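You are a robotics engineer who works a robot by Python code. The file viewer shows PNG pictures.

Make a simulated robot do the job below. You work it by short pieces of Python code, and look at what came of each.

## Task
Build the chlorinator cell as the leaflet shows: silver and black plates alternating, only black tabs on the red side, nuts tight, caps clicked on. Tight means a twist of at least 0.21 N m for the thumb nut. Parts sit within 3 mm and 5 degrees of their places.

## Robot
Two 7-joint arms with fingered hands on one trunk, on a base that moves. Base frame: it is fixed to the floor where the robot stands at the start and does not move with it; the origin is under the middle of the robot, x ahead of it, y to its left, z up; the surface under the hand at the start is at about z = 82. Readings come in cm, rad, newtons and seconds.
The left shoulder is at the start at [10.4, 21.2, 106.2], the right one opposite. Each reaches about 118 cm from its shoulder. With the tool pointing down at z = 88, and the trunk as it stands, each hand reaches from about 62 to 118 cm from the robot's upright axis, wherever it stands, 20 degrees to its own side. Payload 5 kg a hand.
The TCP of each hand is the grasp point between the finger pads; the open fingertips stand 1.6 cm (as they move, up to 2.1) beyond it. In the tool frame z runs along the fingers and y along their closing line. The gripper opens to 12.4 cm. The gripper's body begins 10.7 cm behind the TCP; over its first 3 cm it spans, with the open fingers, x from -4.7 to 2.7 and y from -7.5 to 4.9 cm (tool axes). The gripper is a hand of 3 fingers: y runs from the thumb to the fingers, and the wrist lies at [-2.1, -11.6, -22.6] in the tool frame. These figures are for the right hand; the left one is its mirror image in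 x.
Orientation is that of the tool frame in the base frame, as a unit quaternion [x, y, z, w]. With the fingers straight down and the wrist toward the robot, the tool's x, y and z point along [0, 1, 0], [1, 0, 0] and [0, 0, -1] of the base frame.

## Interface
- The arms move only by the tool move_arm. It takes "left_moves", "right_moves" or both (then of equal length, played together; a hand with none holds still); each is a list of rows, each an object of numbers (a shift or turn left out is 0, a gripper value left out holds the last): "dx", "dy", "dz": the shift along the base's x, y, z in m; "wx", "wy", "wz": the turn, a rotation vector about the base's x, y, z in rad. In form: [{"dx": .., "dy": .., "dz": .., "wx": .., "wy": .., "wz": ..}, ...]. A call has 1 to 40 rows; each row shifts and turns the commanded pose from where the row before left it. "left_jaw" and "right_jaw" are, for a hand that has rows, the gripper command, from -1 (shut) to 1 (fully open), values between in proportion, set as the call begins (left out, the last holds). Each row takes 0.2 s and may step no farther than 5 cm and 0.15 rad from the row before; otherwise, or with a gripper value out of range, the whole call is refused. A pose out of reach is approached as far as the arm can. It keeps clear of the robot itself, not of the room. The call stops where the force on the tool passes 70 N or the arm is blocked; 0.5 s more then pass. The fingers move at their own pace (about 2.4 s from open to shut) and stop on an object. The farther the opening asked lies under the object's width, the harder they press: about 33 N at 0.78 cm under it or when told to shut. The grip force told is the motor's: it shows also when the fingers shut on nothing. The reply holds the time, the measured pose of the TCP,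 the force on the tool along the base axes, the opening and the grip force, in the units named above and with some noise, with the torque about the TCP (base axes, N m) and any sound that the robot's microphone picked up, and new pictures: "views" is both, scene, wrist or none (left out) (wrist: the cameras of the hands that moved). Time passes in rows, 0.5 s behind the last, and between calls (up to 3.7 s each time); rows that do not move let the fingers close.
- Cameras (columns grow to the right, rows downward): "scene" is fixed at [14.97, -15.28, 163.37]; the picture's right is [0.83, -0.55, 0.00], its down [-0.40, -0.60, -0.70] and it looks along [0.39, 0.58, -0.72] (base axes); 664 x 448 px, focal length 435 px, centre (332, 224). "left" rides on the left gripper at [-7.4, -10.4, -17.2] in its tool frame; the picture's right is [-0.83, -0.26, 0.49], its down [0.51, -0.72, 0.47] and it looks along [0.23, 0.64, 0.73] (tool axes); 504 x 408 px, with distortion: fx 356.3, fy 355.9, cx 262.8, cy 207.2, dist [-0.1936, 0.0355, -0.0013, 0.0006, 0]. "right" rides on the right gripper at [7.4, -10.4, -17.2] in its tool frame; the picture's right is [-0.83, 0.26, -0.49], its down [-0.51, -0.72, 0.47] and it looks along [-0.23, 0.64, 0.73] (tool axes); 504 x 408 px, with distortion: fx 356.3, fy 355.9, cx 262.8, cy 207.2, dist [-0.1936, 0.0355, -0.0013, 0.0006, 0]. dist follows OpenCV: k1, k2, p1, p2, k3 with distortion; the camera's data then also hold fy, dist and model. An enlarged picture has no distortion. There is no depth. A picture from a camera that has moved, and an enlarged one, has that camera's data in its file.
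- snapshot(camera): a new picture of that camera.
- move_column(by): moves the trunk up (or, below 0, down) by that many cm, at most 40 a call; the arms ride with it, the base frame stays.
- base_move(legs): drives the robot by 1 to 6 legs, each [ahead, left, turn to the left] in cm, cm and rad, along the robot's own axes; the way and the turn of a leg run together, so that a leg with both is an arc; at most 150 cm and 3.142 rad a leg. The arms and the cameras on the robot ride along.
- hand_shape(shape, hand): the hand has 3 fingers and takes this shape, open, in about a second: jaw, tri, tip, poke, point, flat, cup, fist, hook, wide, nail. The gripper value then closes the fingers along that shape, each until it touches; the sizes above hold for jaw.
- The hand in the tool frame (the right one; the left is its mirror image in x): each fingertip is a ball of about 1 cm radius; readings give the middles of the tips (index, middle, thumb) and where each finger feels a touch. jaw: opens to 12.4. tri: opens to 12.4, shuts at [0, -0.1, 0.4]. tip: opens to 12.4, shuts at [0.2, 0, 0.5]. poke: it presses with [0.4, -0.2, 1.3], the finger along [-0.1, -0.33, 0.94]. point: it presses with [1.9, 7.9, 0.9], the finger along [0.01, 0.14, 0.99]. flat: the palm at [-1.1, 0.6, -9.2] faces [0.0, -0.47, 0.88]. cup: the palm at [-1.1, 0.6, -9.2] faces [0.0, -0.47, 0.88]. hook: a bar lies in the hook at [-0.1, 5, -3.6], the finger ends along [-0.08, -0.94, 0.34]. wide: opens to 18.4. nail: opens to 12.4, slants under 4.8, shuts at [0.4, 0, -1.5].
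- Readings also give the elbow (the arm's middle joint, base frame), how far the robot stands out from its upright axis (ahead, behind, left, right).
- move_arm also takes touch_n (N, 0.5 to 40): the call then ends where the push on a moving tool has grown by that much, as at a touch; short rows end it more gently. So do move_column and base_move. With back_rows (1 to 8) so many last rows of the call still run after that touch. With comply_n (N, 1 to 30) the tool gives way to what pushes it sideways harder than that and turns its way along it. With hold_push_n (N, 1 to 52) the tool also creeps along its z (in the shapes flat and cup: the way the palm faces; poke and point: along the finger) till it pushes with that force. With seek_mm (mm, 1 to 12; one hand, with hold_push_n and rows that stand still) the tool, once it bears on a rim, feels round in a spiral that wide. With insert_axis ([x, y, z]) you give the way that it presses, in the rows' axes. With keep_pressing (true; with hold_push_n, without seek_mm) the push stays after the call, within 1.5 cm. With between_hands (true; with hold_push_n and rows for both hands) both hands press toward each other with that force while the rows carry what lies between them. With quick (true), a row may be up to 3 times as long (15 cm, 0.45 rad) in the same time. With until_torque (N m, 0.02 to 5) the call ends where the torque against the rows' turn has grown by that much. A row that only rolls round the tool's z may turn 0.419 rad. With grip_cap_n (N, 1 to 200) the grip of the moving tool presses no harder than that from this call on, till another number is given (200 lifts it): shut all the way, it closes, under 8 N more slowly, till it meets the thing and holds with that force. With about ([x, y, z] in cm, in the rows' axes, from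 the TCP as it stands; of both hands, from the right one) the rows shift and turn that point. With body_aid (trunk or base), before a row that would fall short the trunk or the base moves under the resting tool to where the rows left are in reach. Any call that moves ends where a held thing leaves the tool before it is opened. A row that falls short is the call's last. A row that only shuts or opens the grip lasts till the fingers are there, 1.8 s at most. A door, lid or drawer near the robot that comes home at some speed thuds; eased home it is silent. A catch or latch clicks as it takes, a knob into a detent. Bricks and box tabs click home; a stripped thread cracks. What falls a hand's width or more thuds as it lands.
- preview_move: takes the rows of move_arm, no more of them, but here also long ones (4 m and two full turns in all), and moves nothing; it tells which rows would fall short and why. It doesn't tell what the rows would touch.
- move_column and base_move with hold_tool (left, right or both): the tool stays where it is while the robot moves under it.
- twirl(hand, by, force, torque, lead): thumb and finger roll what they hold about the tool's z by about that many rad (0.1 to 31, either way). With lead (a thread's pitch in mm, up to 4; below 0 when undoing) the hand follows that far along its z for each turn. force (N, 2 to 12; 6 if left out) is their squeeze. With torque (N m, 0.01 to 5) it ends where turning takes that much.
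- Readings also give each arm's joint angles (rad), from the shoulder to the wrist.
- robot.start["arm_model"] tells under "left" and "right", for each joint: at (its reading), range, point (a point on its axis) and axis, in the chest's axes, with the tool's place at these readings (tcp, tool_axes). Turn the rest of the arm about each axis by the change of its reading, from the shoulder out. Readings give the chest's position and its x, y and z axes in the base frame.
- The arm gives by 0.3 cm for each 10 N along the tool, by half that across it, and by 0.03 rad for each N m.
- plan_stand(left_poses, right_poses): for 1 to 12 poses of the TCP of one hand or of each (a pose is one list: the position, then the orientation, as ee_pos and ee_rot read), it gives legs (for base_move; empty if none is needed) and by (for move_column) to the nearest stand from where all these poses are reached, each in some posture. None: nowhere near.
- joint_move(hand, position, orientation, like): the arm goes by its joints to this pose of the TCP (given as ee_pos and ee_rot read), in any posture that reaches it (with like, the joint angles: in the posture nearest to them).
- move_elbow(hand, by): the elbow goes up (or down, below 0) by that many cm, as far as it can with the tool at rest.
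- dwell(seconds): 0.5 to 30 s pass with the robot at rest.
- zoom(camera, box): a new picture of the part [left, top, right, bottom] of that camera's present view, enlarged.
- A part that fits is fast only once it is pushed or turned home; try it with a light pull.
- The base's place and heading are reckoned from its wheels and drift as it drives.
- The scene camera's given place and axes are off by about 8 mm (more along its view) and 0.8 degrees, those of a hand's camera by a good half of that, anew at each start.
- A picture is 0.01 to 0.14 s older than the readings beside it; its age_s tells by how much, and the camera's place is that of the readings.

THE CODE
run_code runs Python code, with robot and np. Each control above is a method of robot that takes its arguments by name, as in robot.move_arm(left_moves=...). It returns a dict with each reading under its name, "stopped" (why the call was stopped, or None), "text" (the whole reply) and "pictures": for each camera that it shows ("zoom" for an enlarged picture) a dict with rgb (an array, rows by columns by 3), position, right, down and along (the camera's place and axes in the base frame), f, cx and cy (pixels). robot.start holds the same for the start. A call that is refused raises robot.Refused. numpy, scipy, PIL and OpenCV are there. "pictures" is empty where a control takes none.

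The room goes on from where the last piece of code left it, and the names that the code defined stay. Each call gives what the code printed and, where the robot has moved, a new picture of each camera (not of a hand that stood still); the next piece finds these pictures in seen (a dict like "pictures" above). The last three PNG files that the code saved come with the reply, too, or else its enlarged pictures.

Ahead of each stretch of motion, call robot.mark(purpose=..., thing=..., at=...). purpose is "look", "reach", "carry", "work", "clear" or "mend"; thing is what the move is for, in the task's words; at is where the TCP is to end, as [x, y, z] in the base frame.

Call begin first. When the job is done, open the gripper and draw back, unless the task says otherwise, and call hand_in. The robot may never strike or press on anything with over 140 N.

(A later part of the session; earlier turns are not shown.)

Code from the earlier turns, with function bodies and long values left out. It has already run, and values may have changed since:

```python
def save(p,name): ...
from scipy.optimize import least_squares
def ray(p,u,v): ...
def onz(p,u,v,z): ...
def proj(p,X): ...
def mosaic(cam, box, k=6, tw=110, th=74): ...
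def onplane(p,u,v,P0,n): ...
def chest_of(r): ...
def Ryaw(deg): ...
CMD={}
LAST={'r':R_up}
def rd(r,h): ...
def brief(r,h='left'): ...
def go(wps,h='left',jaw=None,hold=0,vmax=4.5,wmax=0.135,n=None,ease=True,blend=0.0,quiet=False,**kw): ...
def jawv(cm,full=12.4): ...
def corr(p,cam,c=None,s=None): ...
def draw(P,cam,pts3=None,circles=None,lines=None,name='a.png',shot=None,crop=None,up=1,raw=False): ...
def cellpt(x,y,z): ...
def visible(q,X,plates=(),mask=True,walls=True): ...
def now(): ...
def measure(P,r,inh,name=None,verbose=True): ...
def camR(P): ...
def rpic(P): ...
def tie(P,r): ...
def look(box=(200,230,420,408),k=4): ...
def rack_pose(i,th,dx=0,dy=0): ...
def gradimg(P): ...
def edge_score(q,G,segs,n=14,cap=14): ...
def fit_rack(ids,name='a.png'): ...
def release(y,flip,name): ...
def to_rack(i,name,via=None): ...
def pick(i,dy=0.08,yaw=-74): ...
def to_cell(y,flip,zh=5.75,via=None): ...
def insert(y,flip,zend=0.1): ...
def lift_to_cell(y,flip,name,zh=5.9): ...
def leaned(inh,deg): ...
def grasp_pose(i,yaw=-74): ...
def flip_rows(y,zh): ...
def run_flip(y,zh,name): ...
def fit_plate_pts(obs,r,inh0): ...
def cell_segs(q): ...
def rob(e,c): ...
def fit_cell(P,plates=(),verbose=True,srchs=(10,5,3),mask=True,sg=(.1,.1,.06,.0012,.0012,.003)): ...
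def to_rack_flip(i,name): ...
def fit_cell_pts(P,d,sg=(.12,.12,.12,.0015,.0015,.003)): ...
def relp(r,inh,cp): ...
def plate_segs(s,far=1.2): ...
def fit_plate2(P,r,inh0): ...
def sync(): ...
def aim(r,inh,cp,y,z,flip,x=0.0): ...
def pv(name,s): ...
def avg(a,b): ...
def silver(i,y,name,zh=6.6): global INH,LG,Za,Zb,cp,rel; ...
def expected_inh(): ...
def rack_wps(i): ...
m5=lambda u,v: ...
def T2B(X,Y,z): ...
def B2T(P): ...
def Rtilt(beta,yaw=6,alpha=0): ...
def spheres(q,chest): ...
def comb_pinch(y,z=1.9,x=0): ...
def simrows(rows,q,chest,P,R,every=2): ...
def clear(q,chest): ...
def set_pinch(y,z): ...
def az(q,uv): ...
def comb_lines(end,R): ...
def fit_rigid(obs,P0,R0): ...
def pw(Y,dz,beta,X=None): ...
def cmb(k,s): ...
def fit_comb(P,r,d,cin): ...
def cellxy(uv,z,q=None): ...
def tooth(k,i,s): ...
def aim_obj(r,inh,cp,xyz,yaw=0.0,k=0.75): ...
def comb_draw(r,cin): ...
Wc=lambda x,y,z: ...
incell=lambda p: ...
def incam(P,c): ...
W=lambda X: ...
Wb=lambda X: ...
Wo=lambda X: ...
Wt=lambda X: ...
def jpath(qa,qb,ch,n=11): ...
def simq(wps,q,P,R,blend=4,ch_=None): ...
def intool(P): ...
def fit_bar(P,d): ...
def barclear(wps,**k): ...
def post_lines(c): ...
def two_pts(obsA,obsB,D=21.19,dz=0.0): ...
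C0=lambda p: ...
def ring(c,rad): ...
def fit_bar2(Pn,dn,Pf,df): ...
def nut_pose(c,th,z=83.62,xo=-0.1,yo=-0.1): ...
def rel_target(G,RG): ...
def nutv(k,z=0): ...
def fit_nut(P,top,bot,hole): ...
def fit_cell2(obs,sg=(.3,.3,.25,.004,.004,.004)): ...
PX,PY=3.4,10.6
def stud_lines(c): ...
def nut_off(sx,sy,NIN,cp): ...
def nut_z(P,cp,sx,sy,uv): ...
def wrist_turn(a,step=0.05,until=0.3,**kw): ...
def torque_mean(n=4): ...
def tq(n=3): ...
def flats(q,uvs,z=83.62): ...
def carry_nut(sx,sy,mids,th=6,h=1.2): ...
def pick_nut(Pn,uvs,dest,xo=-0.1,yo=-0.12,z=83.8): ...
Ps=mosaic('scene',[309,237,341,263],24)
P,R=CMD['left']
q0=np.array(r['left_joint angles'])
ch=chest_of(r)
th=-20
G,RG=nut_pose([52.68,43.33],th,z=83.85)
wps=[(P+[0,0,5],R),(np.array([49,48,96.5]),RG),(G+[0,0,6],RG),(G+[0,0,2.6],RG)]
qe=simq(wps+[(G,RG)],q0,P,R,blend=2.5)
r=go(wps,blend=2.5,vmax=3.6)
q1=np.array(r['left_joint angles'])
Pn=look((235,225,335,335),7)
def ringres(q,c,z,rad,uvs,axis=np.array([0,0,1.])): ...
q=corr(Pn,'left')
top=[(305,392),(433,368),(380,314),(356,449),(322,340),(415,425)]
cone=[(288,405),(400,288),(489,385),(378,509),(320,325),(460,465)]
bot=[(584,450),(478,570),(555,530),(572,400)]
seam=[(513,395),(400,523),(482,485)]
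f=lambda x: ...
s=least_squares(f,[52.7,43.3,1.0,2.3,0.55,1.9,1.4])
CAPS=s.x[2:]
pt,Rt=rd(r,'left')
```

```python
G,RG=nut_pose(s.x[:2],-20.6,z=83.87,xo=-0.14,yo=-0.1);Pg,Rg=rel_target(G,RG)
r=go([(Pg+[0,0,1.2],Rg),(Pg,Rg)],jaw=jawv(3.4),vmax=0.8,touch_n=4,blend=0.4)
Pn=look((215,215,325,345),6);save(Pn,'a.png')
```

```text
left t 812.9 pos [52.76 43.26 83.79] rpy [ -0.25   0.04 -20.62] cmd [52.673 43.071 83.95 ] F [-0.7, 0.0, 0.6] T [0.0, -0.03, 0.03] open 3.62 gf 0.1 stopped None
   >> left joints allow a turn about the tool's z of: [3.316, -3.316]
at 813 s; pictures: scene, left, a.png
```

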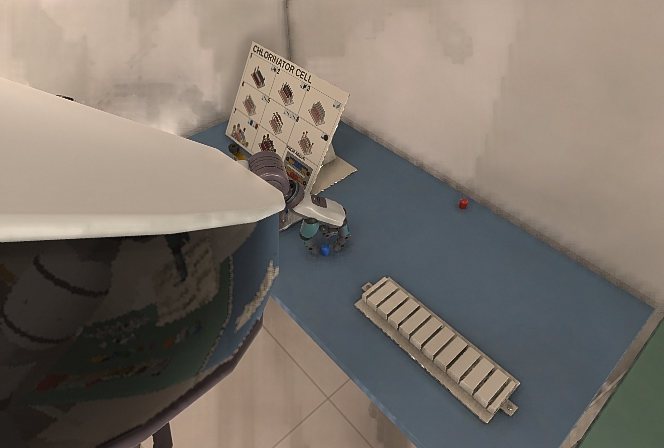

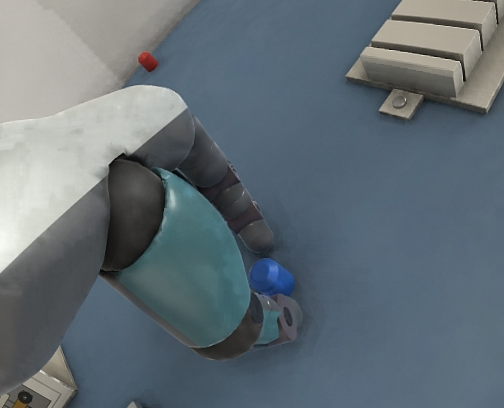

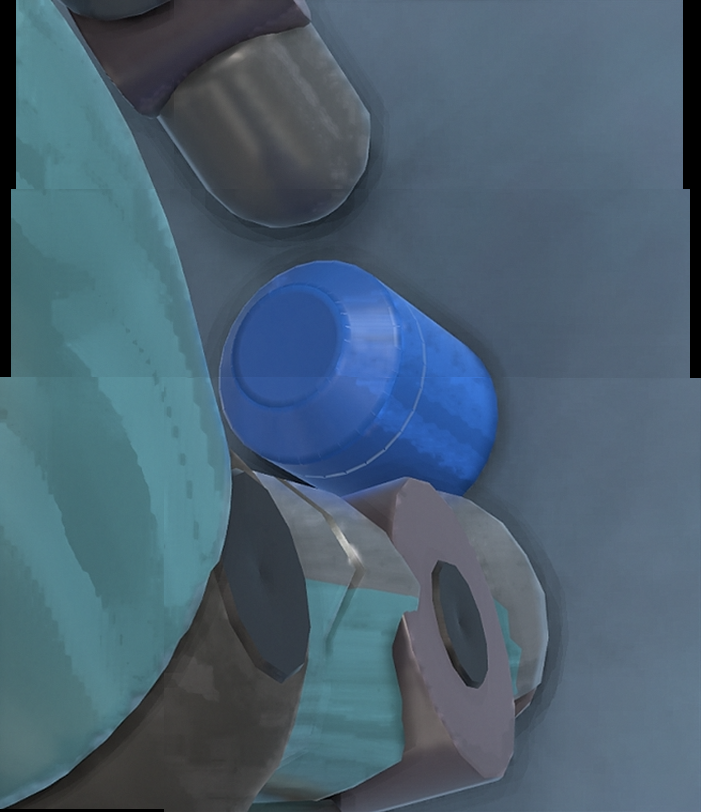

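```python
def close_on_cap(Pn,uv,dest):
    q=corr(Pn,'left');pt,Rt=rd(LAST['r'],'left');c=onz(q,*uv,84.5);it=Rt.T@(c-pt);print('cap top in tool',it)
    P,R=CMD['left'];dl=Rt@np.array([it[0]+0.14,it[1]+0.1,0]);dl[2]=0.1 if 'left_touch' in LAST['r']['text'] else 0
    if np.linalg.norm(dl)>0.25: go([(P+dl,R)],n=2,quiet=True)
    r=go([(P+dl,R)],jaw=-1,n=1,hold=5,grip_cap_n=6);print(r['left_fingertips'])
    if 1.2<r['left_opening']<2.3:
        robot.mark(purpose="carry",thing=dest[0],at=list(dest[1]));P,R=CMD['left']
        r=go([(P+[0,0,3.0],R)],vmax=1.5)
    return r
r=close_on_cap(Pn,(289,345),("blue cap",cellpt(3.4,0,12.9)))
Pn=look((215,215,325,345),6);save(Pn,'a.png')
```

```text
cap top in tool [-0.057 -0.376 -0.71 ]
left t 816.2 pos [52.5  43.38 83.8 ] rpy [ -0.25   0.04 -20.62] cmd [52.445 43.246 83.95 ] F [-0.1, -0.9, -0.5] T [0.0, -0.03, 0.01] open 1.97 gf 5.7 stopped None
   >> left_touch: [[-0.24, 0.98, 0.41], -, [-0.18, -0.9, 0.27]]
   >> left joints allow a turn about the tool's z of: [3.316, -3.316]
[[-0.23, 1.76, 0.52], [1.34, -0.45, -6.94], [-0.01, -1.8, 0.25]]
left t 817.6 pos [52.43 43.37 86.88] rpy [ -0.25   0.04 -20.62] cmd [52.445 43.246 86.95 ] F [0.2, -0.5, 0.2] T [-0.03, -0.01, 0.03] open 1.97 gf 6.0 stopped None
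   >> left_touch: [[-0.23, 1.11, 0.44], -, [-0.08, -0.89, 0.18]]
   >> left joints allow a turn about the tool's z of: [3.316, -1.571]
at 818 s; pictures: scene, left, a.png
```

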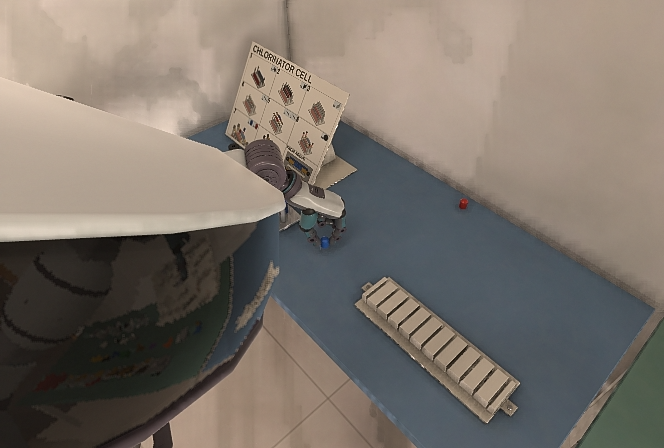

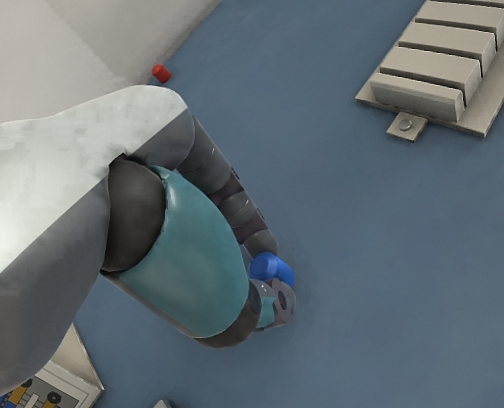

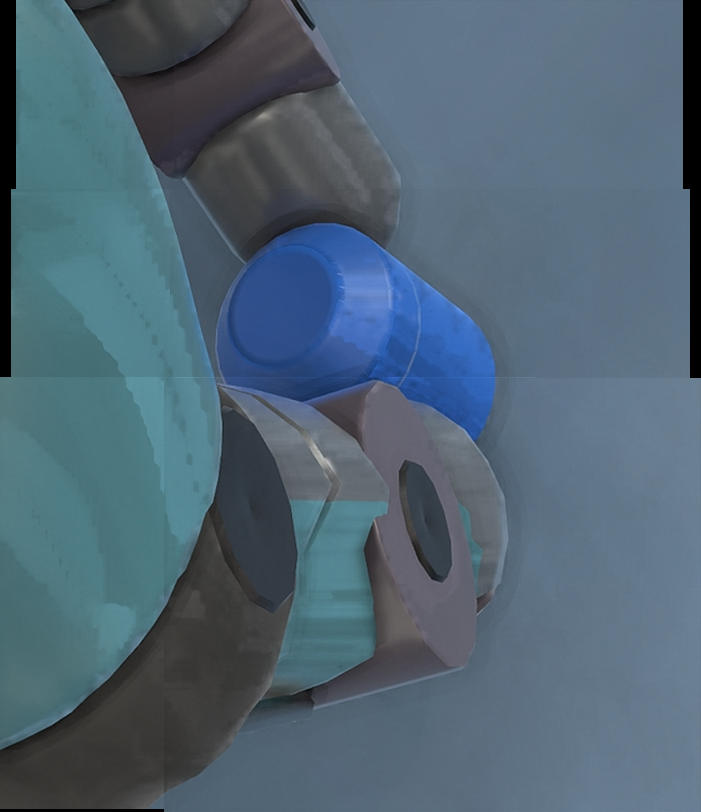

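```python
def fit_cap(P,top,cone,seam,bot,sil,z0_=-0.71):
    q=intool(P);Rr_,h0,r0,h1,h2=CAPS
    def f(x):
        ax=np.array([x[3],x[4],1.]);ax/=np.linalg.norm(ax);T=np.array(x[:3]);e=[]
        for uvs,d,rad in((top,0,r0),(cone,h0-h1,Rr_),(seam,h0-h2,Rr_),(bot,h0-0.05,Rr_)):
            o=T+ax*d;e+=[np.linalg.norm(onplane(q,*uv,o,ax)-o)-rad for uv in uvs]
        for uv in sil:
            o,d=ray(q,*uv);n=np.cross(d,ax);n/=np.linalg.norm(n);e.append(abs((T-o)@n)-Rr_)
        return np.array(e+[(x[2]-z0_)*0.25])
    s=least_squares(f,[-0.14,0,z0_,0,0]);x=s.x;ax=np.array([x[3],x[4],1.]);ax/=np.linalg.norm(ax)
    print('res',s.fun.round(2));print('top',x[:3],'tilt deg',np.degrees(x[3:]),'bottom',x[:3]+ax*h0);return x[:3],ax
CT_,CA_=fit_cap(Pn,[(228,318),(341,292),(298,244),(272,367),(245,268),(325,345)],[(216,345),(325,224),(393,305),(245,263)],[(421,320)],[(496,378),(486,340),(487,420)],[(400,262),(450,304)])
```

```text
res [-0.01 -0.   -0.   -0.02  0.03  0.04 -0.02 -0.02 -0.04  0.   -0.    0.01 -0.   -0.    0.   -0.01  0.01]
top [-0.106  0.046 -0.673] tilt deg [ 0.06  -1.304] bottom [-0.103 -0.011  1.842]
at 818 s; pictures: none, as the robot has not moved
```

```python
def carry_cap(sx,mids,th=6,h=1.0):
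    S1=cellpt(sx*PX,0,12.39);Rn=Ryaw(th);nb=CT_+CA_*CAPS[1];Pt_=S1+[0,0,h]-Rn@nb
    wps=mids+[(Pt_+[0,0,1.8],Rn),(Pt_,Rn)];print(Pt_)
    simq(wps,np.array(LAST['r']['left_joint angles']),*CMD['left'],blend=2.5,ch_=chest_of(LAST['r']));return wps
wps=carry_cap(1,[(np.array([52,46,95.]),Ryaw(-14)),(np.array([50,56,100.]),Ryaw(0))])
r=go(wps,blend=2.5,vmax=3.8,hold=1)
print(r['left_joint angles'],r['left_elbow'])
Pb=look((100,130,504,408),3);save(Pb,'a.png')
Pn=look((235,230,365,350),8);save(Pn,'b.png')
```

```text
[48.04  68.661 98.101]
  end q [-0.19  0.96  0.8   1.92  1.13 -1.24 -0.  ] elbow [ -6.  62. 108.] min clear leaf/wall/table/cell [13.5 38.8  8.4  5.8] margin 0.33 max step 0.11 rows 10
left t 820.2 pos [48.23 68.77 97.88] rpy [-0.16  0.01  5.43] cmd [48.04  68.661 98.101] F [0.6, -1.6, -0.4] T [0.03, -0.02, 0.04] open 1.97 gf 5.7 stopped None
   >> left_touch: [[-0.21, 1.17, 0.41], -, [-0.07, -0.91, 0.22]]
   >> left joints allow a turn about the tool's z of: [3.142, -2.094]
[-0.168, 0.96, 0.792, 1.916, 1.131, -1.253, -0.019] [-5.32, 61.62, 108.0]
at 820 s; pictures: scene, left, a.png, b.png
```

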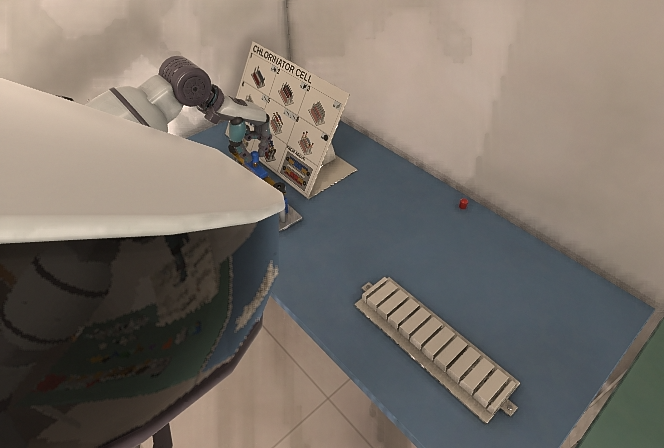

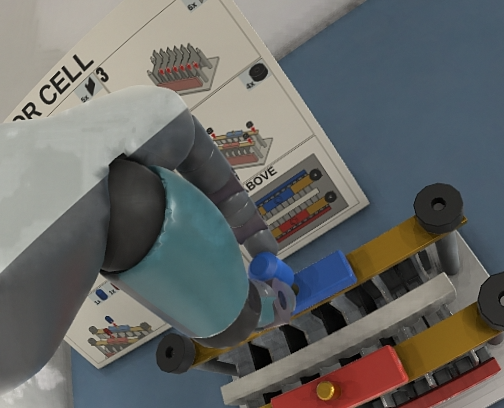

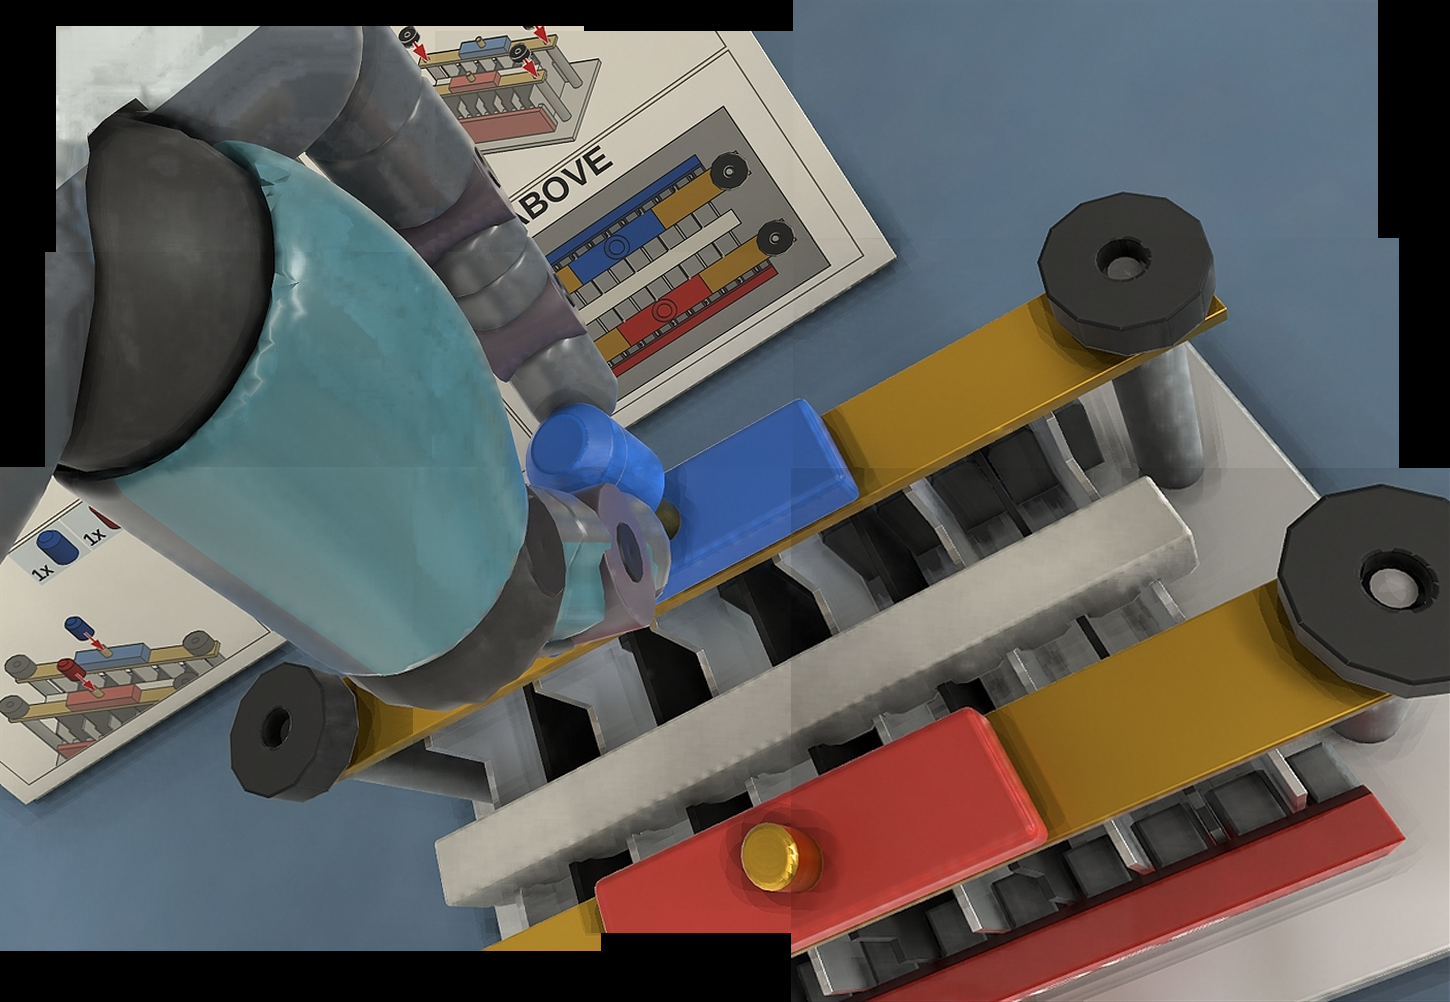

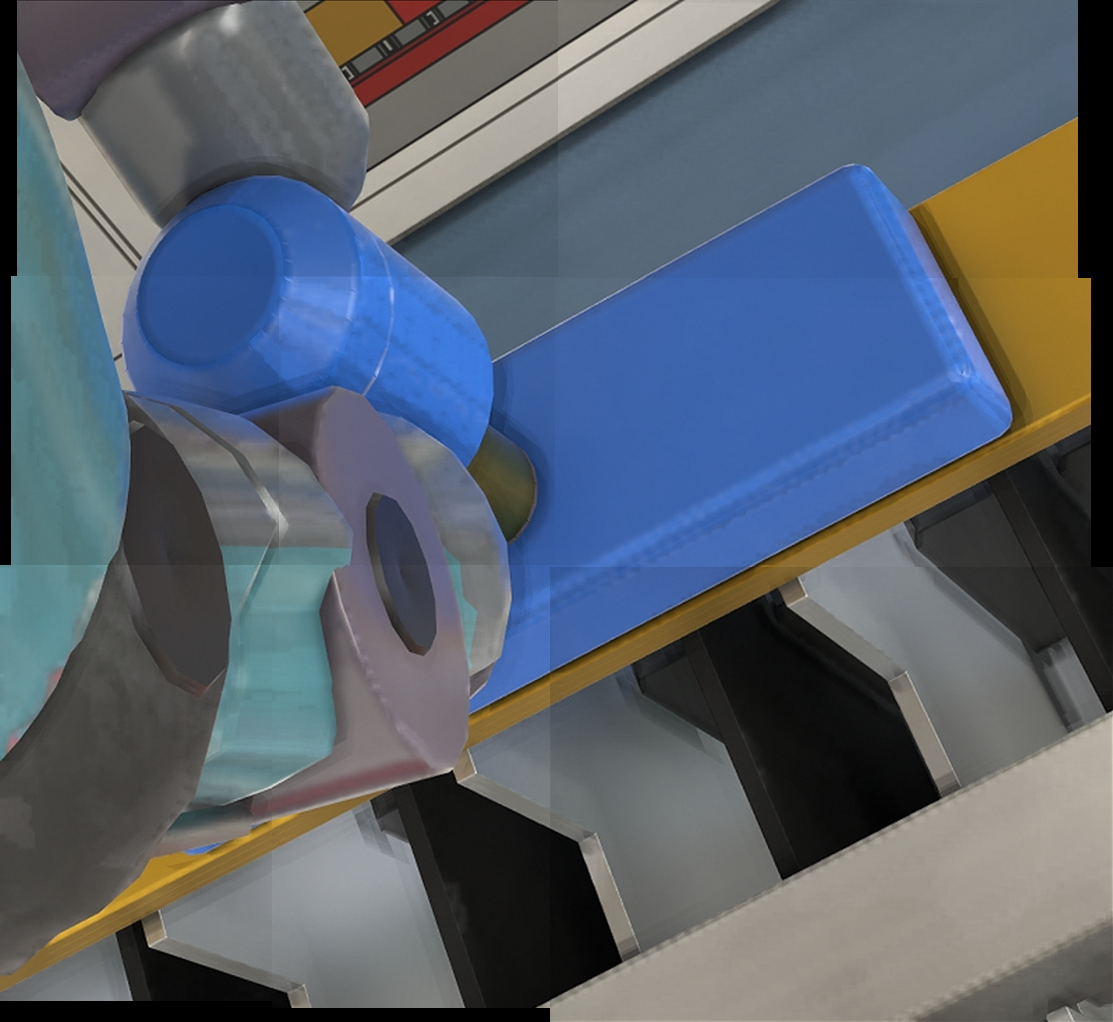

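```python
cp=fit_cell2([(Pb,[((PX,-PY,11.7),(1123,259)),((PX,PY,11.7),(276,727)),((-PX,-PY,11.7),(1400,579))],1.5),(Pb,[((-6.1,-9.154,5.0),(1405,839)),((PX,-PY,0),(1170,458))],5)])
qi=incam(Pn,cp)
def foot(qi,uvs,z=11.0,rad=0.5,x0=(PX,0)):
    s=least_squares(lambda c:np.array(ringres(qi,c,z,rad,uvs)+[0.1*(c[0]-x0[0]),0.1*(c[1]-x0[1])]),x0);print('stud at',s.x,s.fun.round(2));return s.x
sc=foot(qi,[(537,480),(530,518),(513,540),(523,447)])
print('red stud',onz(incam(Pb,cp),769,857,12.39))
Wb=lambda X:np.array(X)@cp[1].T+cp[0]
ring2=lambda c,z,rad:Wb([(c[0]+rad*np.cos(t),c[1]+rad*np.sin(t),z) for t in np.linspace(0,6.284,30)])
draw(Pn,'left',lines=[(ring2(sc,11,0.5),(255,0,0)),(ring2(sc,12.39,0.5),(255,0,0)),(Wb([(sc[0]+1.1,sc[1]+4,11),(sc[0]+1.1,sc[1]-4,11),(sc[0]-1.1,sc[1]-4,11),(sc[0]-1.1,sc[1]+4,11)]),(0,255,0))],name='a.png')
pt,Rt=rd(r,'left');e=Wb([*sc,12.39])-(pt+Rt@(CT_+CA_*CAPS[1]));print(e)
```

```text
[ 0.5 -0.8  0.1  0.2 -0.5  0.2  0.1  0.2  0.3  0.7]
cell shift [ 0.086  0.093 -0.049] [ 0.705 -0.605  0.35 ]
stud at [3.598 0.165] [-0.01 -0.    0.    0.    0.02  0.02]
red stud [-3.4   0.05 12.39]
[ 0.059  0.175 -0.826]
at 820 s; pictures: a.png
```

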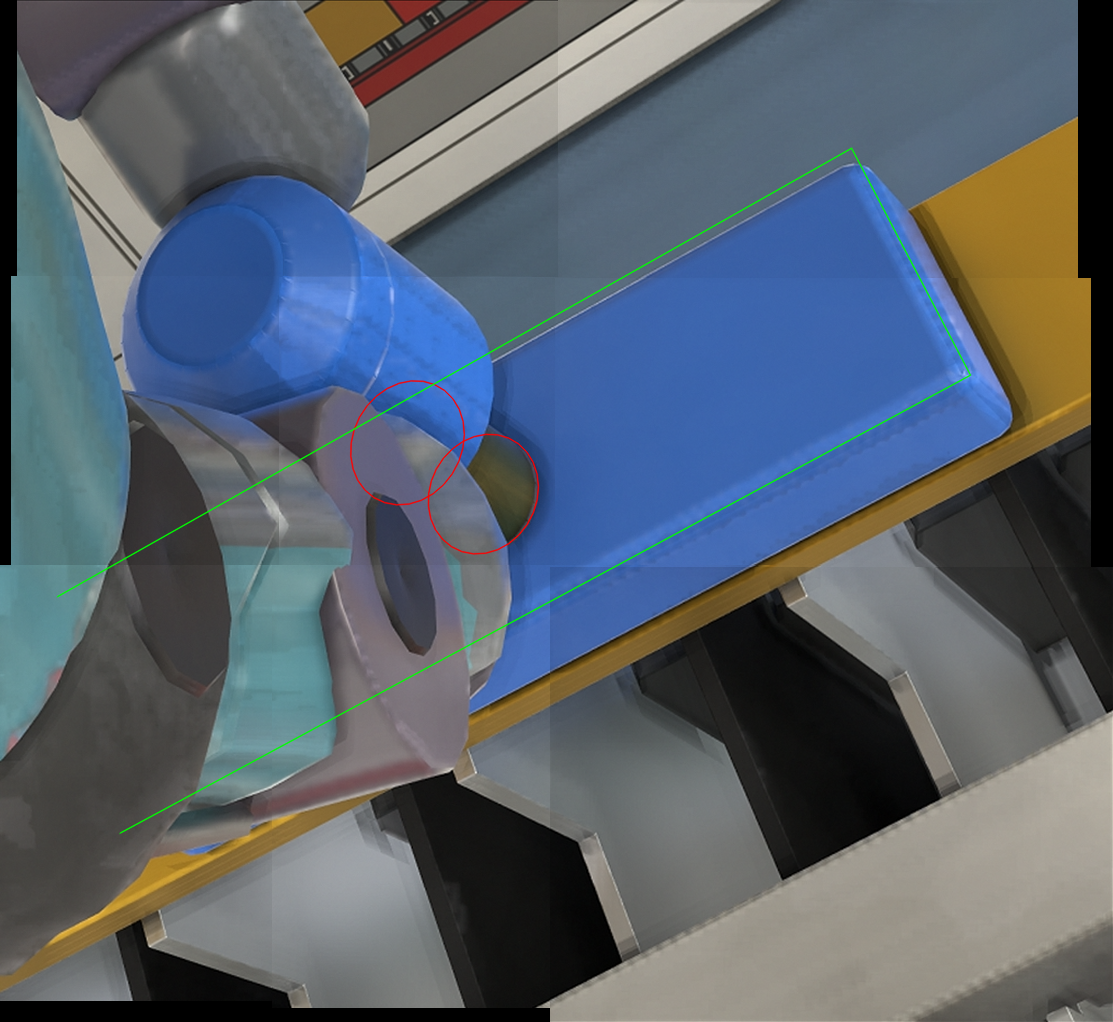

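```python
import inspect
print(CMD['left'])
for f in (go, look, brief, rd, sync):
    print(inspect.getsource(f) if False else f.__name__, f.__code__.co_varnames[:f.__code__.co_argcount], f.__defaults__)
Pn=look((190,200,350,380),5)
```

```text
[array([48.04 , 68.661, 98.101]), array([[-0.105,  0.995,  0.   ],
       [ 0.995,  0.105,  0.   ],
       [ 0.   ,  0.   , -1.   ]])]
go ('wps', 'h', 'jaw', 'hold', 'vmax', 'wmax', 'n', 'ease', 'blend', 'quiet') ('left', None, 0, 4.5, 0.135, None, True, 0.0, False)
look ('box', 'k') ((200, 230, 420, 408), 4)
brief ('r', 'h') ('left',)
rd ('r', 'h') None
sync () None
at 820 s; pictures: 1570_zoom.png, 1571_zoom.png, 1572_zoom.png
```

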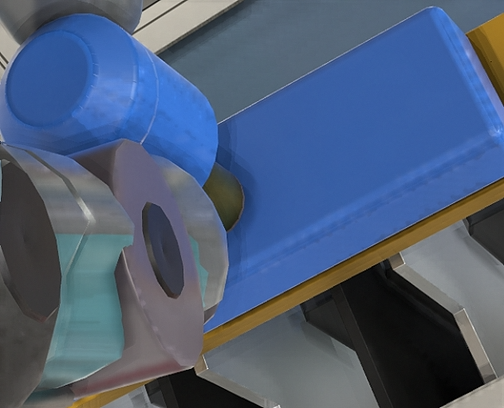

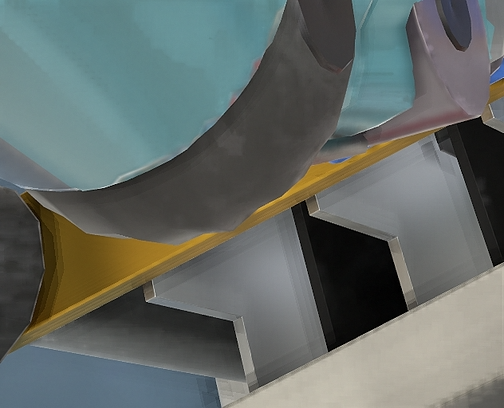

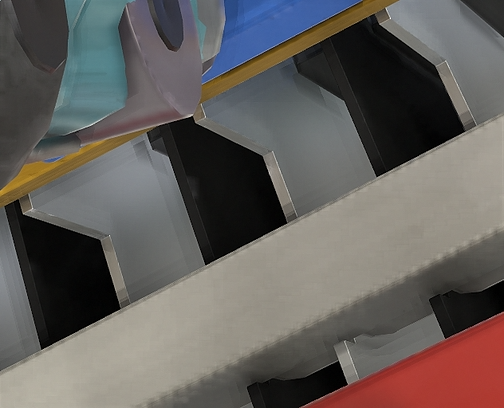

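```python
import dis
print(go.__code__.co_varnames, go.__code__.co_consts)
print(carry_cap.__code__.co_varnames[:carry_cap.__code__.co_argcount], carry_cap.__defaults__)
print(CT_, CA_)
print(LAST['r']['text'])
s=robot.snapshot(camera='scene')
P=s['pictures']['scene']
print(P.keys())
from PIL import Image
Image.fromarray(P['rgb']).save('sc.png')
s=robot.snapshot(camera='left')
Image.fromarray(s['pictures']['left']['rgb']).save('lf.png')
```

```text
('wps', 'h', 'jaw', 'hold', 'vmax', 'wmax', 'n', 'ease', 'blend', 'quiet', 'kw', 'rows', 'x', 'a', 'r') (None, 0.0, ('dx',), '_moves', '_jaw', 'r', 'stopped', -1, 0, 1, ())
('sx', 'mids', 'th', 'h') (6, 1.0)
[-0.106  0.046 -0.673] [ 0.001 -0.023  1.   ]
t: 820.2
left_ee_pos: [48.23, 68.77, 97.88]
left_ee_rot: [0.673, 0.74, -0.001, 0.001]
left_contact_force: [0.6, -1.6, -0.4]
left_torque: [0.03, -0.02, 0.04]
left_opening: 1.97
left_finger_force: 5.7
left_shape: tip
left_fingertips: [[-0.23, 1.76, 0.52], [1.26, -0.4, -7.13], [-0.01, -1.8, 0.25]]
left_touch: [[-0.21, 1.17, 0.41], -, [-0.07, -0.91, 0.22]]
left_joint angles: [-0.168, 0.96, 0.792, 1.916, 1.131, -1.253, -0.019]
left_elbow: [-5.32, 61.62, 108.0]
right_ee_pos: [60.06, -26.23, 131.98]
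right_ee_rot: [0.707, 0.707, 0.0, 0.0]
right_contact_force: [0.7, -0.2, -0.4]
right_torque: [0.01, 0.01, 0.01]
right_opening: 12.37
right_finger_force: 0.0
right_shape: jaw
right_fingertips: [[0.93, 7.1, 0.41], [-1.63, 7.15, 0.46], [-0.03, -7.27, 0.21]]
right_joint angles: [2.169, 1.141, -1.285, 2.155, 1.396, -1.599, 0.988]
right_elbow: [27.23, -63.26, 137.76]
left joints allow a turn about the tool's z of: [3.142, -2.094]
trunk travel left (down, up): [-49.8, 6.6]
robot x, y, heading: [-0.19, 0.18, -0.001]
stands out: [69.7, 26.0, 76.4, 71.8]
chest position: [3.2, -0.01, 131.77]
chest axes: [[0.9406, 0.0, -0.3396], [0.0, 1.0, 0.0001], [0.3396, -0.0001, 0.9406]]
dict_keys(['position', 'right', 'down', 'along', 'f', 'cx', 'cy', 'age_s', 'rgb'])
at 820 s; pictures: sc.png, lf.png
```

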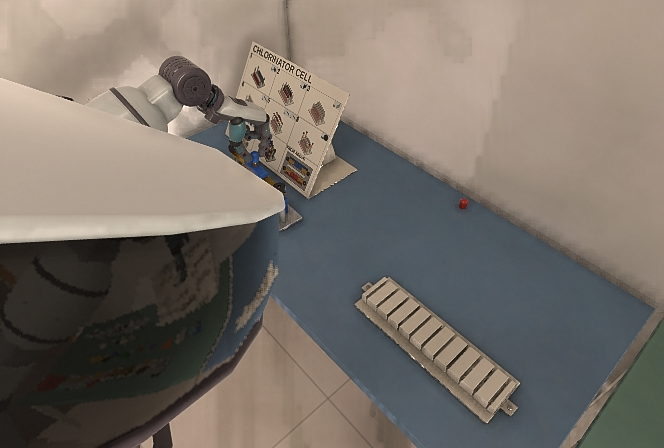

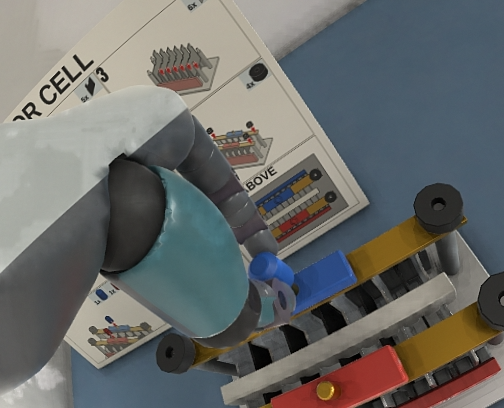

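```python
p0,R0=CMD['left'][0].copy(),CMD['left'][1].copy()
tgt=p0+np.array([-0.02,0.10,-2.2])
robot.mark(purpose='carry',thing='blue cap',at=[float(x) for x in tgt])
wps=[(p0+np.array([-0.02,0.10,-0.5]),R0),(tgt,R0)]
r=go(wps,vmax=0.22,ease=False,touch_n=2.5)
print(r['text'])
print(CMD['left'][0])
```

```text
left t 821.8 pos [48.14 68.7  97.45] rpy [0.   0.   5.43] cmd [48.14 68.7  97.45] F [0.3, 0.2, 0.7] T [0.0, -0.01, -0.01] open 1.97 gf 6.7 stopped stopped in row 6 (left hand): the force on the tool changed by as much as was asked; the commanded pose now lies on the row's line, as far along as the tool got
   >> left_touch: [[-0.24, 1.08, 0.27], -, [0.01, -0.92, 0.24]]
   >> left joints allow a turn about the tool's z of: [3.142, -2.094]
   >> stopped in row 6 (left hand): the force on the tool changed by as much as was asked; the commanded pose now lies on the row's line, as far along as the tool got
t: 821.8
left_ee_pos: [48.14, 68.7, 97.45]
left_ee_rot: [0.673, 0.74, 0.0, 0.0]
left_contact_force: [0.3, 0.2, 0.7]
left_torque: [0.0, -0.01, -0.01]
left_opening: 1.97
left_finger_force: 6.7
left_shape: tip
left_fingertips: [[-0.23, 1.76, 0.52], [1.26, -0.4, -7.13], [-0.01, -1.8, 0.25]]
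left_touch: [[-0.24, 1.08, 0.27], -, [0.01, -0.92, 0.24]]
left_joint angles: [-0.166, 0.956, 0.785, 1.911, 1.127, -1.244, -0.026]
left_elbow: [-5.4, 61.87, 107.79]
right_ee_pos: [60.07, -26.19, 131.96]
right_ee_rot: [0.707, 0.707, 0.0, 0.0]
right_contact_force: [0.9, 0.3, -0.2]
right_torque: [0.01, 0.02, -0.04]
right_opening: 12.37
right_finger_force: 0.0
right_shape: jaw
right_fingertips: [[0.93, 7.1, 0.41], [-1.63, 7.15, 0.46], [-0.03, -7.27, 0.21]]
right_joint angles: [2.169, 1.141, -1.285, 2.155, 1.396, -1.599, 0.988]
right_elbow: [27.23, -63.26, 137.76]
left joints allow a turn about the tool's z of: [3.142, -2.094]
trunk travel left (down, up): [-49.8, 6.6]
robot x, y, heading: [-0.19, 0.18, -0.001]
stands out: [69.7, 26.0, 76.5, 71.7]
chest position: [3.21, -0.06, 131.64]
chest axes: [[0.9405, 0.0, -0.3398], [-0.0001, 1.0, -0.0001], [0.3398, 0.0001, 0.9405]]
stopped in row 6 (left hand): the force on the tool changed by as much as was asked; the commanded pose now lies on the row's line, as far along as the tool got
[48.14 68.7  97.45]
at 822 s; pictures: scene, left
```

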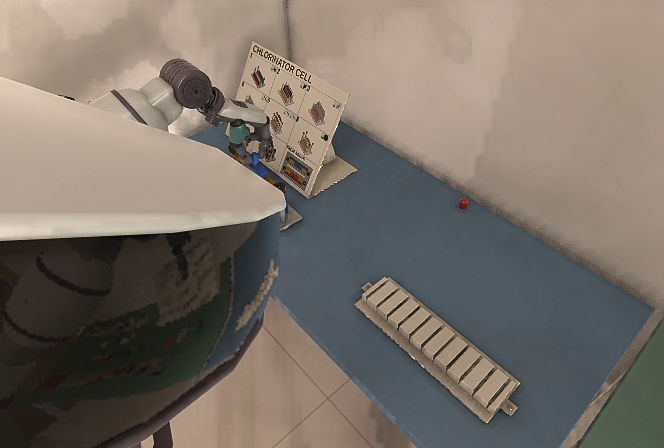

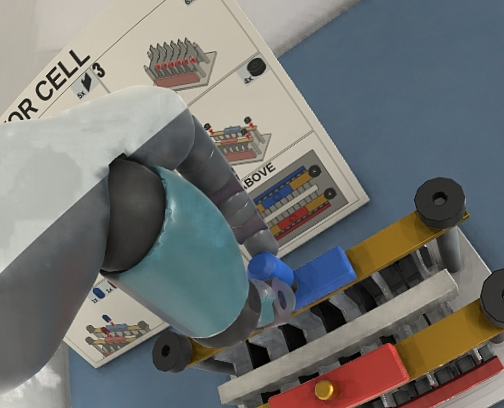

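```python
Pz=robot.zoom(camera='left',box=[235,235,335,316])['pictures']['zoom']
Pz2=robot.zoom(camera='scene',box=[220,125,294,200])['pictures']['zoom']
print(Pz['position'],Pz['f'],Pz['cx'],Pz['cy'])
```

```text
[ 38.63  60.7  114.59] 1729.4 140.8 -135.5
at 822 s; pictures: 1577_zoom.png, 1578_zoom.png
```

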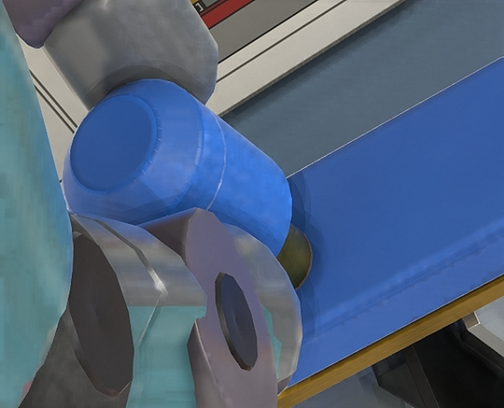

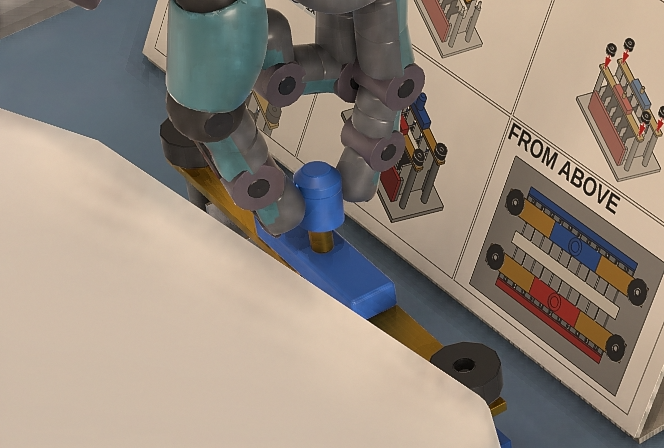

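```python
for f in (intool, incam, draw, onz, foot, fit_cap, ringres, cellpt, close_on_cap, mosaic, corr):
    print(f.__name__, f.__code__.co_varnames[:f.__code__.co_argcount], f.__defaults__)
print(CAPS)
def proj(P,X):
    d=np.asarray(X,float)-np.asarray(P['position'])
    z=d@np.asarray(P['along'])
    return np.stack([P['cx']+P['f']*(d@np.asarray(P['right']))/z, P['cy']+P['f']*(d@np.asarray(P['down']))/z],-1)
Pt=intool(Pz)
print({k:v for k,v in Pt.items() if k!='rgb'})
print(proj(Pt,CT_))
```

```text
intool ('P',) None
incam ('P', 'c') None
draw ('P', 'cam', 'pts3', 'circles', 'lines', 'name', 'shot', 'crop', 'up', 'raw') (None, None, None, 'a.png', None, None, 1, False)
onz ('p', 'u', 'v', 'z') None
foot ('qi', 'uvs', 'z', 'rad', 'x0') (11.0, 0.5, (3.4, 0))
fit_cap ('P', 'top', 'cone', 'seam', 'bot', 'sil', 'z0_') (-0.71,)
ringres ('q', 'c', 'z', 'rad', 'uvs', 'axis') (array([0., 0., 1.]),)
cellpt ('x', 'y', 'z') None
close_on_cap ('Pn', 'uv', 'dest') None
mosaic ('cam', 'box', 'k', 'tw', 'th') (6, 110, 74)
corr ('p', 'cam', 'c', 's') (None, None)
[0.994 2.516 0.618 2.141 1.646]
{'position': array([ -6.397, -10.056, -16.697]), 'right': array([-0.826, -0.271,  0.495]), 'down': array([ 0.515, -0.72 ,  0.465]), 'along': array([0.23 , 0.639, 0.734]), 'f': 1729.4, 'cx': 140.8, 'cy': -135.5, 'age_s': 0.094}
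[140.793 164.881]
at 822 s; pictures: none, as the robot has not moved
```

```python
Pn=look((215,215,325,345),6)
print(type(Pn), {k:(v if k!='rgb' else v.shape) for k,v in Pn.items()})
Pt=intool(Pn)
print({k:v for k,v in Pt.items() if k!='rgb'})
import cv2
im=Pn['rgb'].copy()
def ring(c,a,r,n=60):
    a=np.asarray(a,float);a/=np.linalg.norm(a)
    u=np.cross(a,[1,0,0]);u/=np.linalg.norm(u);v=np.cross(a,u)
    t=np.linspace(0,2*np.pi,n)
    return c+r*(np.cos(t)[:,None]*u+np.sin(t)[:,None]*v)
for (h,rr) in ((0,0.618),(2.516-2.141,0.994),(2.516-1.646,0.994),(2.516,0.994)):
    uv=proj(Pt,ring(CT_+h*CA_,CA_,rr))
    for u,v in uv: cv2.circle(im,(int(round(u)),int(round(v))),1,(255,255,0),-1)
Image.fromarray(im).save('a.png')
```

```text
<class 'dict'> {'position': array([ 38.371,  60.473, 114.636]), 'right': array([-0.183, -0.851, -0.493]), 'down': array([-0.766,  0.437, -0.471]), 'along': array([ 0.616,  0.292, -0.732]), 'f': 2137.8, 'cx': 305.23228995057667, 'cy': -47.09839038982005, 'cam': 'left', 'rgb': (812, 701, 3), 'spread': (array([0., 0., 0.]), array([0., 0., 0.]))}
{'position': array([ -6.598, -10.337, -16.744]), 'right': array([-0.826, -0.269,  0.495]), 'down': array([ 0.513, -0.722,  0.464]), 'along': array([0.233, 0.637, 0.735]), 'f': 2137.8, 'cx': 305.23228995057667, 'cy': -47.09839038982005, 'cam': 'left', 'spread': (array([0., 0., 0.]), array([0., 0., 0.]))}
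at 822 s; pictures: a.png
```

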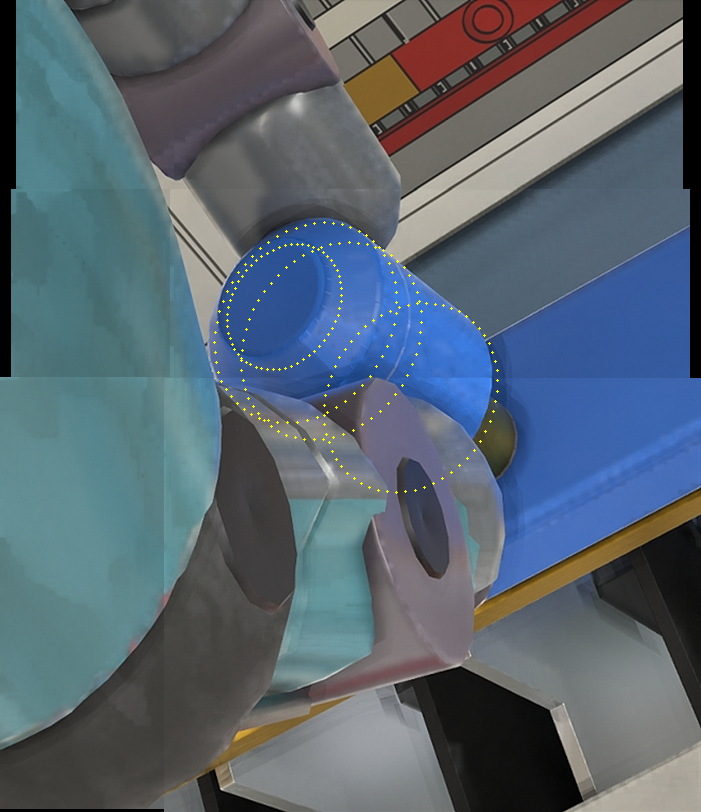

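```python
def gridcrop(P,box,k,name,step=10):
    l,t,rr,b=box
    im=cv2.resize(P['rgb'][t:b,l:rr],None,fx=k,fy=k,interpolation=cv2.INTER_CUBIC)
    im=np.ascontiguousarray(im)
    for u in range((l//step+1)*step,rr,step):
        x=int((u-l+0.5)*k); cv2.line(im,(x,0),(x,6),(255,255,0),1)
        if u%(2*step)==0: cv2.putText(im,str(u),(x-12,18),0,0.38,(255,255,0),1)
    for v in range((t//step+1)*step,b,step):
        y=int((v-t+0.5)*k); cv2.line(im,(0,y),(6,y),(255,255,0),1)
        if v%(2*step)==0: cv2.putText(im,str(v),(8,y+4),0,0.38,(255,255,0),1)
    Image.fromarray(im).save(name)
gridcrop(Pn,(195,200,545,500),3,'a.png')
Ps=robot.zoom(camera='scene',box=[238,138,274,174])['pictures']['zoom']
gridcrop(Ps,(100,0,560,448),2,'b.png',20)
```

```text
at 822 s; pictures: a.png, b.png
```

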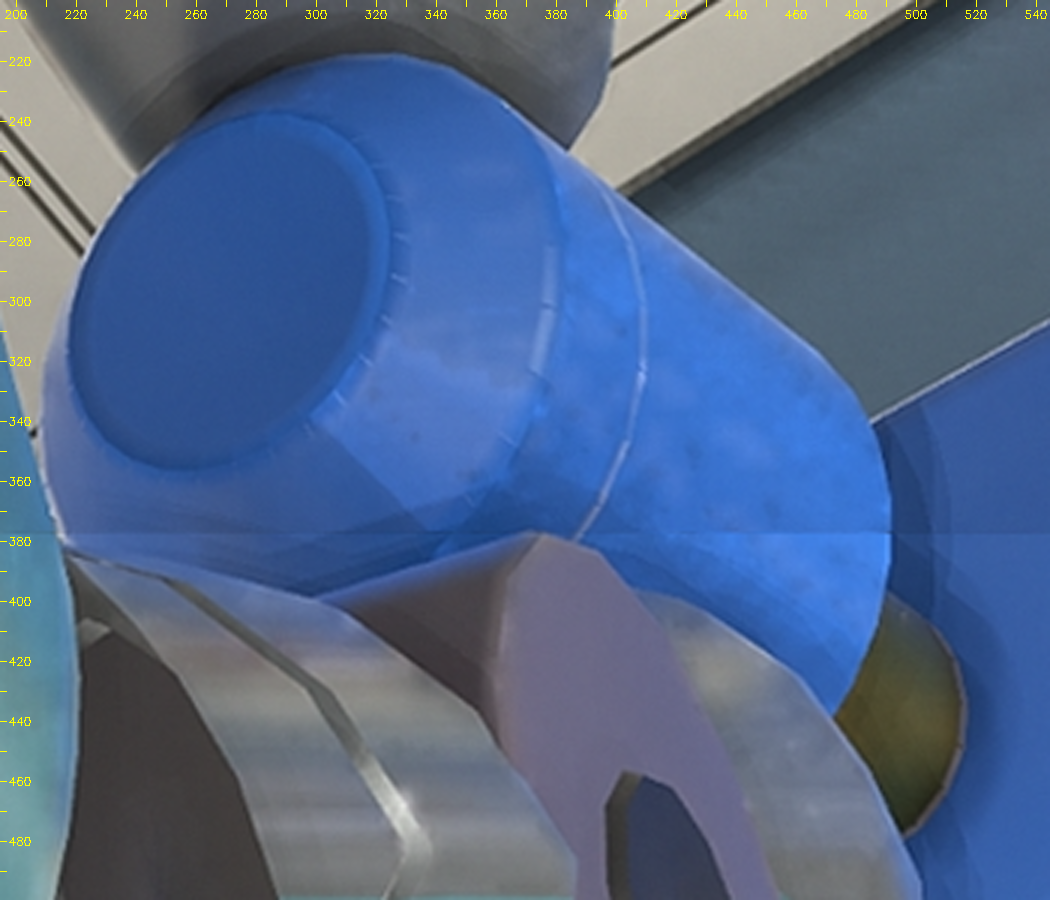

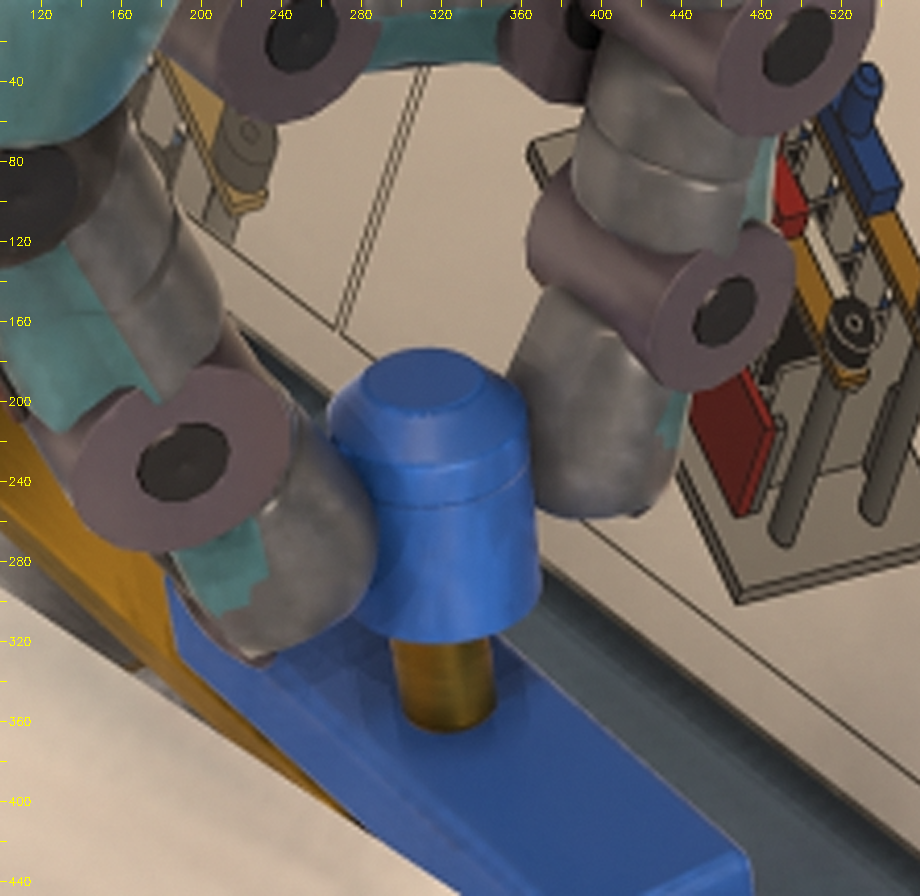

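```python
from scipy.optimize import least_squares
def c3(pts,k,l,t): return [((x)/k+l-0.5,(y)/k+t-0.5) for x,y in pts]
def ringd(P,c,a,r,uvs):
    uv=proj(P,ring(c,a,r,721))
    return np.array([np.min(np.linalg.norm(uv-np.array(p),axis=1))*np.sign(np.linalg.norm(np.array(p)-uv.mean(0))-np.linalg.norm(uv[np.argmin(np.linalg.norm(uv-np.array(p),axis=1))]-uv.mean(0))) for p in uvs])
# hand cam points (crop k=3, l=195,t=200)
h_top=c3([(270,112),(330,125),(375,175),(392,250),(370,340),(310,415),(240,462),(180,471),(110,445),(70,370),(80,280),(130,190),(200,130)],3,195,200)
h_seam=c3([(603,185),(630,240),(644,305),(642,375),(626,445),(603,500),(580,538)],3,195,200)
h_bot=c3([(820,353),(852,387),(874,425),(889,480),(892,535),(887,595),(866,660),(836,715)],3,195,200)
h_foot=c3([(933,622),(956,660),(966,710),(962,752),(946,795),(918,828)],3,195,200)
s_top=c3([(423,348),(470,358),(486,380),(465,405),(423,414),(380,405),(362,382),(380,358)],2,100,0)
s_bot=c3([(541,590),(528,613),(495,634),(445,641),(400,636),(360,618)],2,100,0)
s_foot=c3([(402,710),(418,726),(445,732),(475,726),(495,705)],2,100,0)
S0=cellpt(3.45,0.05,11.0)
print(S0)
def res(x):
    e=x[0:3]; a=np.array([x[3],x[4],1.0]);a/=np.linalg.norm(a)
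    Sh=S0+np.array([x[5],x[6],0]); Ss=S0+np.array([x[7],x[8],0]); rs=x[9]
    o=[]
    B=Sh+e
    o+=list(ringd(Pn,B+2.516*a,a,0.618,h_top)/1.5)+list(ringd(Pn,B+1.646*a,a,0.994,h_seam)/1.0)+list(ringd(Pn,B,a,0.994,h_bot)/1.0)+list(ringd(Pn,Sh,[0,0,1.],rs,h_foot)/1.0)
    B=Ss+e
    o+=list(ringd(Ps,B+2.516*a,a,0.618,s_top)/1.0)+list(ringd(Ps,B,a,0.994,s_bot)/1.0)+list(ringd(Ps,Ss,[0,0,1.],rs,s_foot)/1.0)
    o+=[(rs-0.5)/0.02]
    return np.array(o)
x0=np.array([0,0,1.4,0,0,0,0,0,0,0.5])
# init shifts
ph=onz(Pn,470,440,S0[2]); ps=onz(Ps,322,350,S0[2]); print(ph,ps)
x0[5:7]=(np.array(ph)-S0)[:2]; x0[7:9]=(np.array(ps)-S0)[:2]
sol=least_squares(res,x0,diff_step=None,x_scale=0.1,method='lm')
print(np.round(sol.x,3), np.sqrt(np.mean(sol.fun**2)))
J=sol.jac; print(np.round(np.sqrt(np.diag(np.linalg.inv(J.T@J))),3))
print(np.round(sol.fun,1))
```

```text
[48.084 68.613 93.869]
[48.486 68.186 93.869] [47.542 69.091 93.869]
[ 0.146  0.06   1.396  0.088  0.066  0.346 -0.492 -0.547  0.352  0.49 ] 2.0095617225172617
[0.016 0.016 0.024 0.004 0.004 0.009 0.012 0.011 0.021 0.011]
[ 2.3  0.3 -2.1 -2.  -1.4 -1.8 -0.5  0.5  3.2  5.2  5.   4.6  4.1  1.9  0.8  0.9  1.3  2.1  2.8  3.   0.1 -0.2 -0.1 -0.4 -0.5  0.8  1.3  1.7  1.5
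  0.2 -0.3  0.2  1.   1.  -1.6 -2.   0.4  2.9  2.9  2.1  0.1 -1.  -0.3 -0.5  0.3 -1.1 -1.8 -1.8  0.1 -2.6 -2.7 -2.3 -1.6 -0.5]
at 822 s; pictures: none, as the robot has not moved
```

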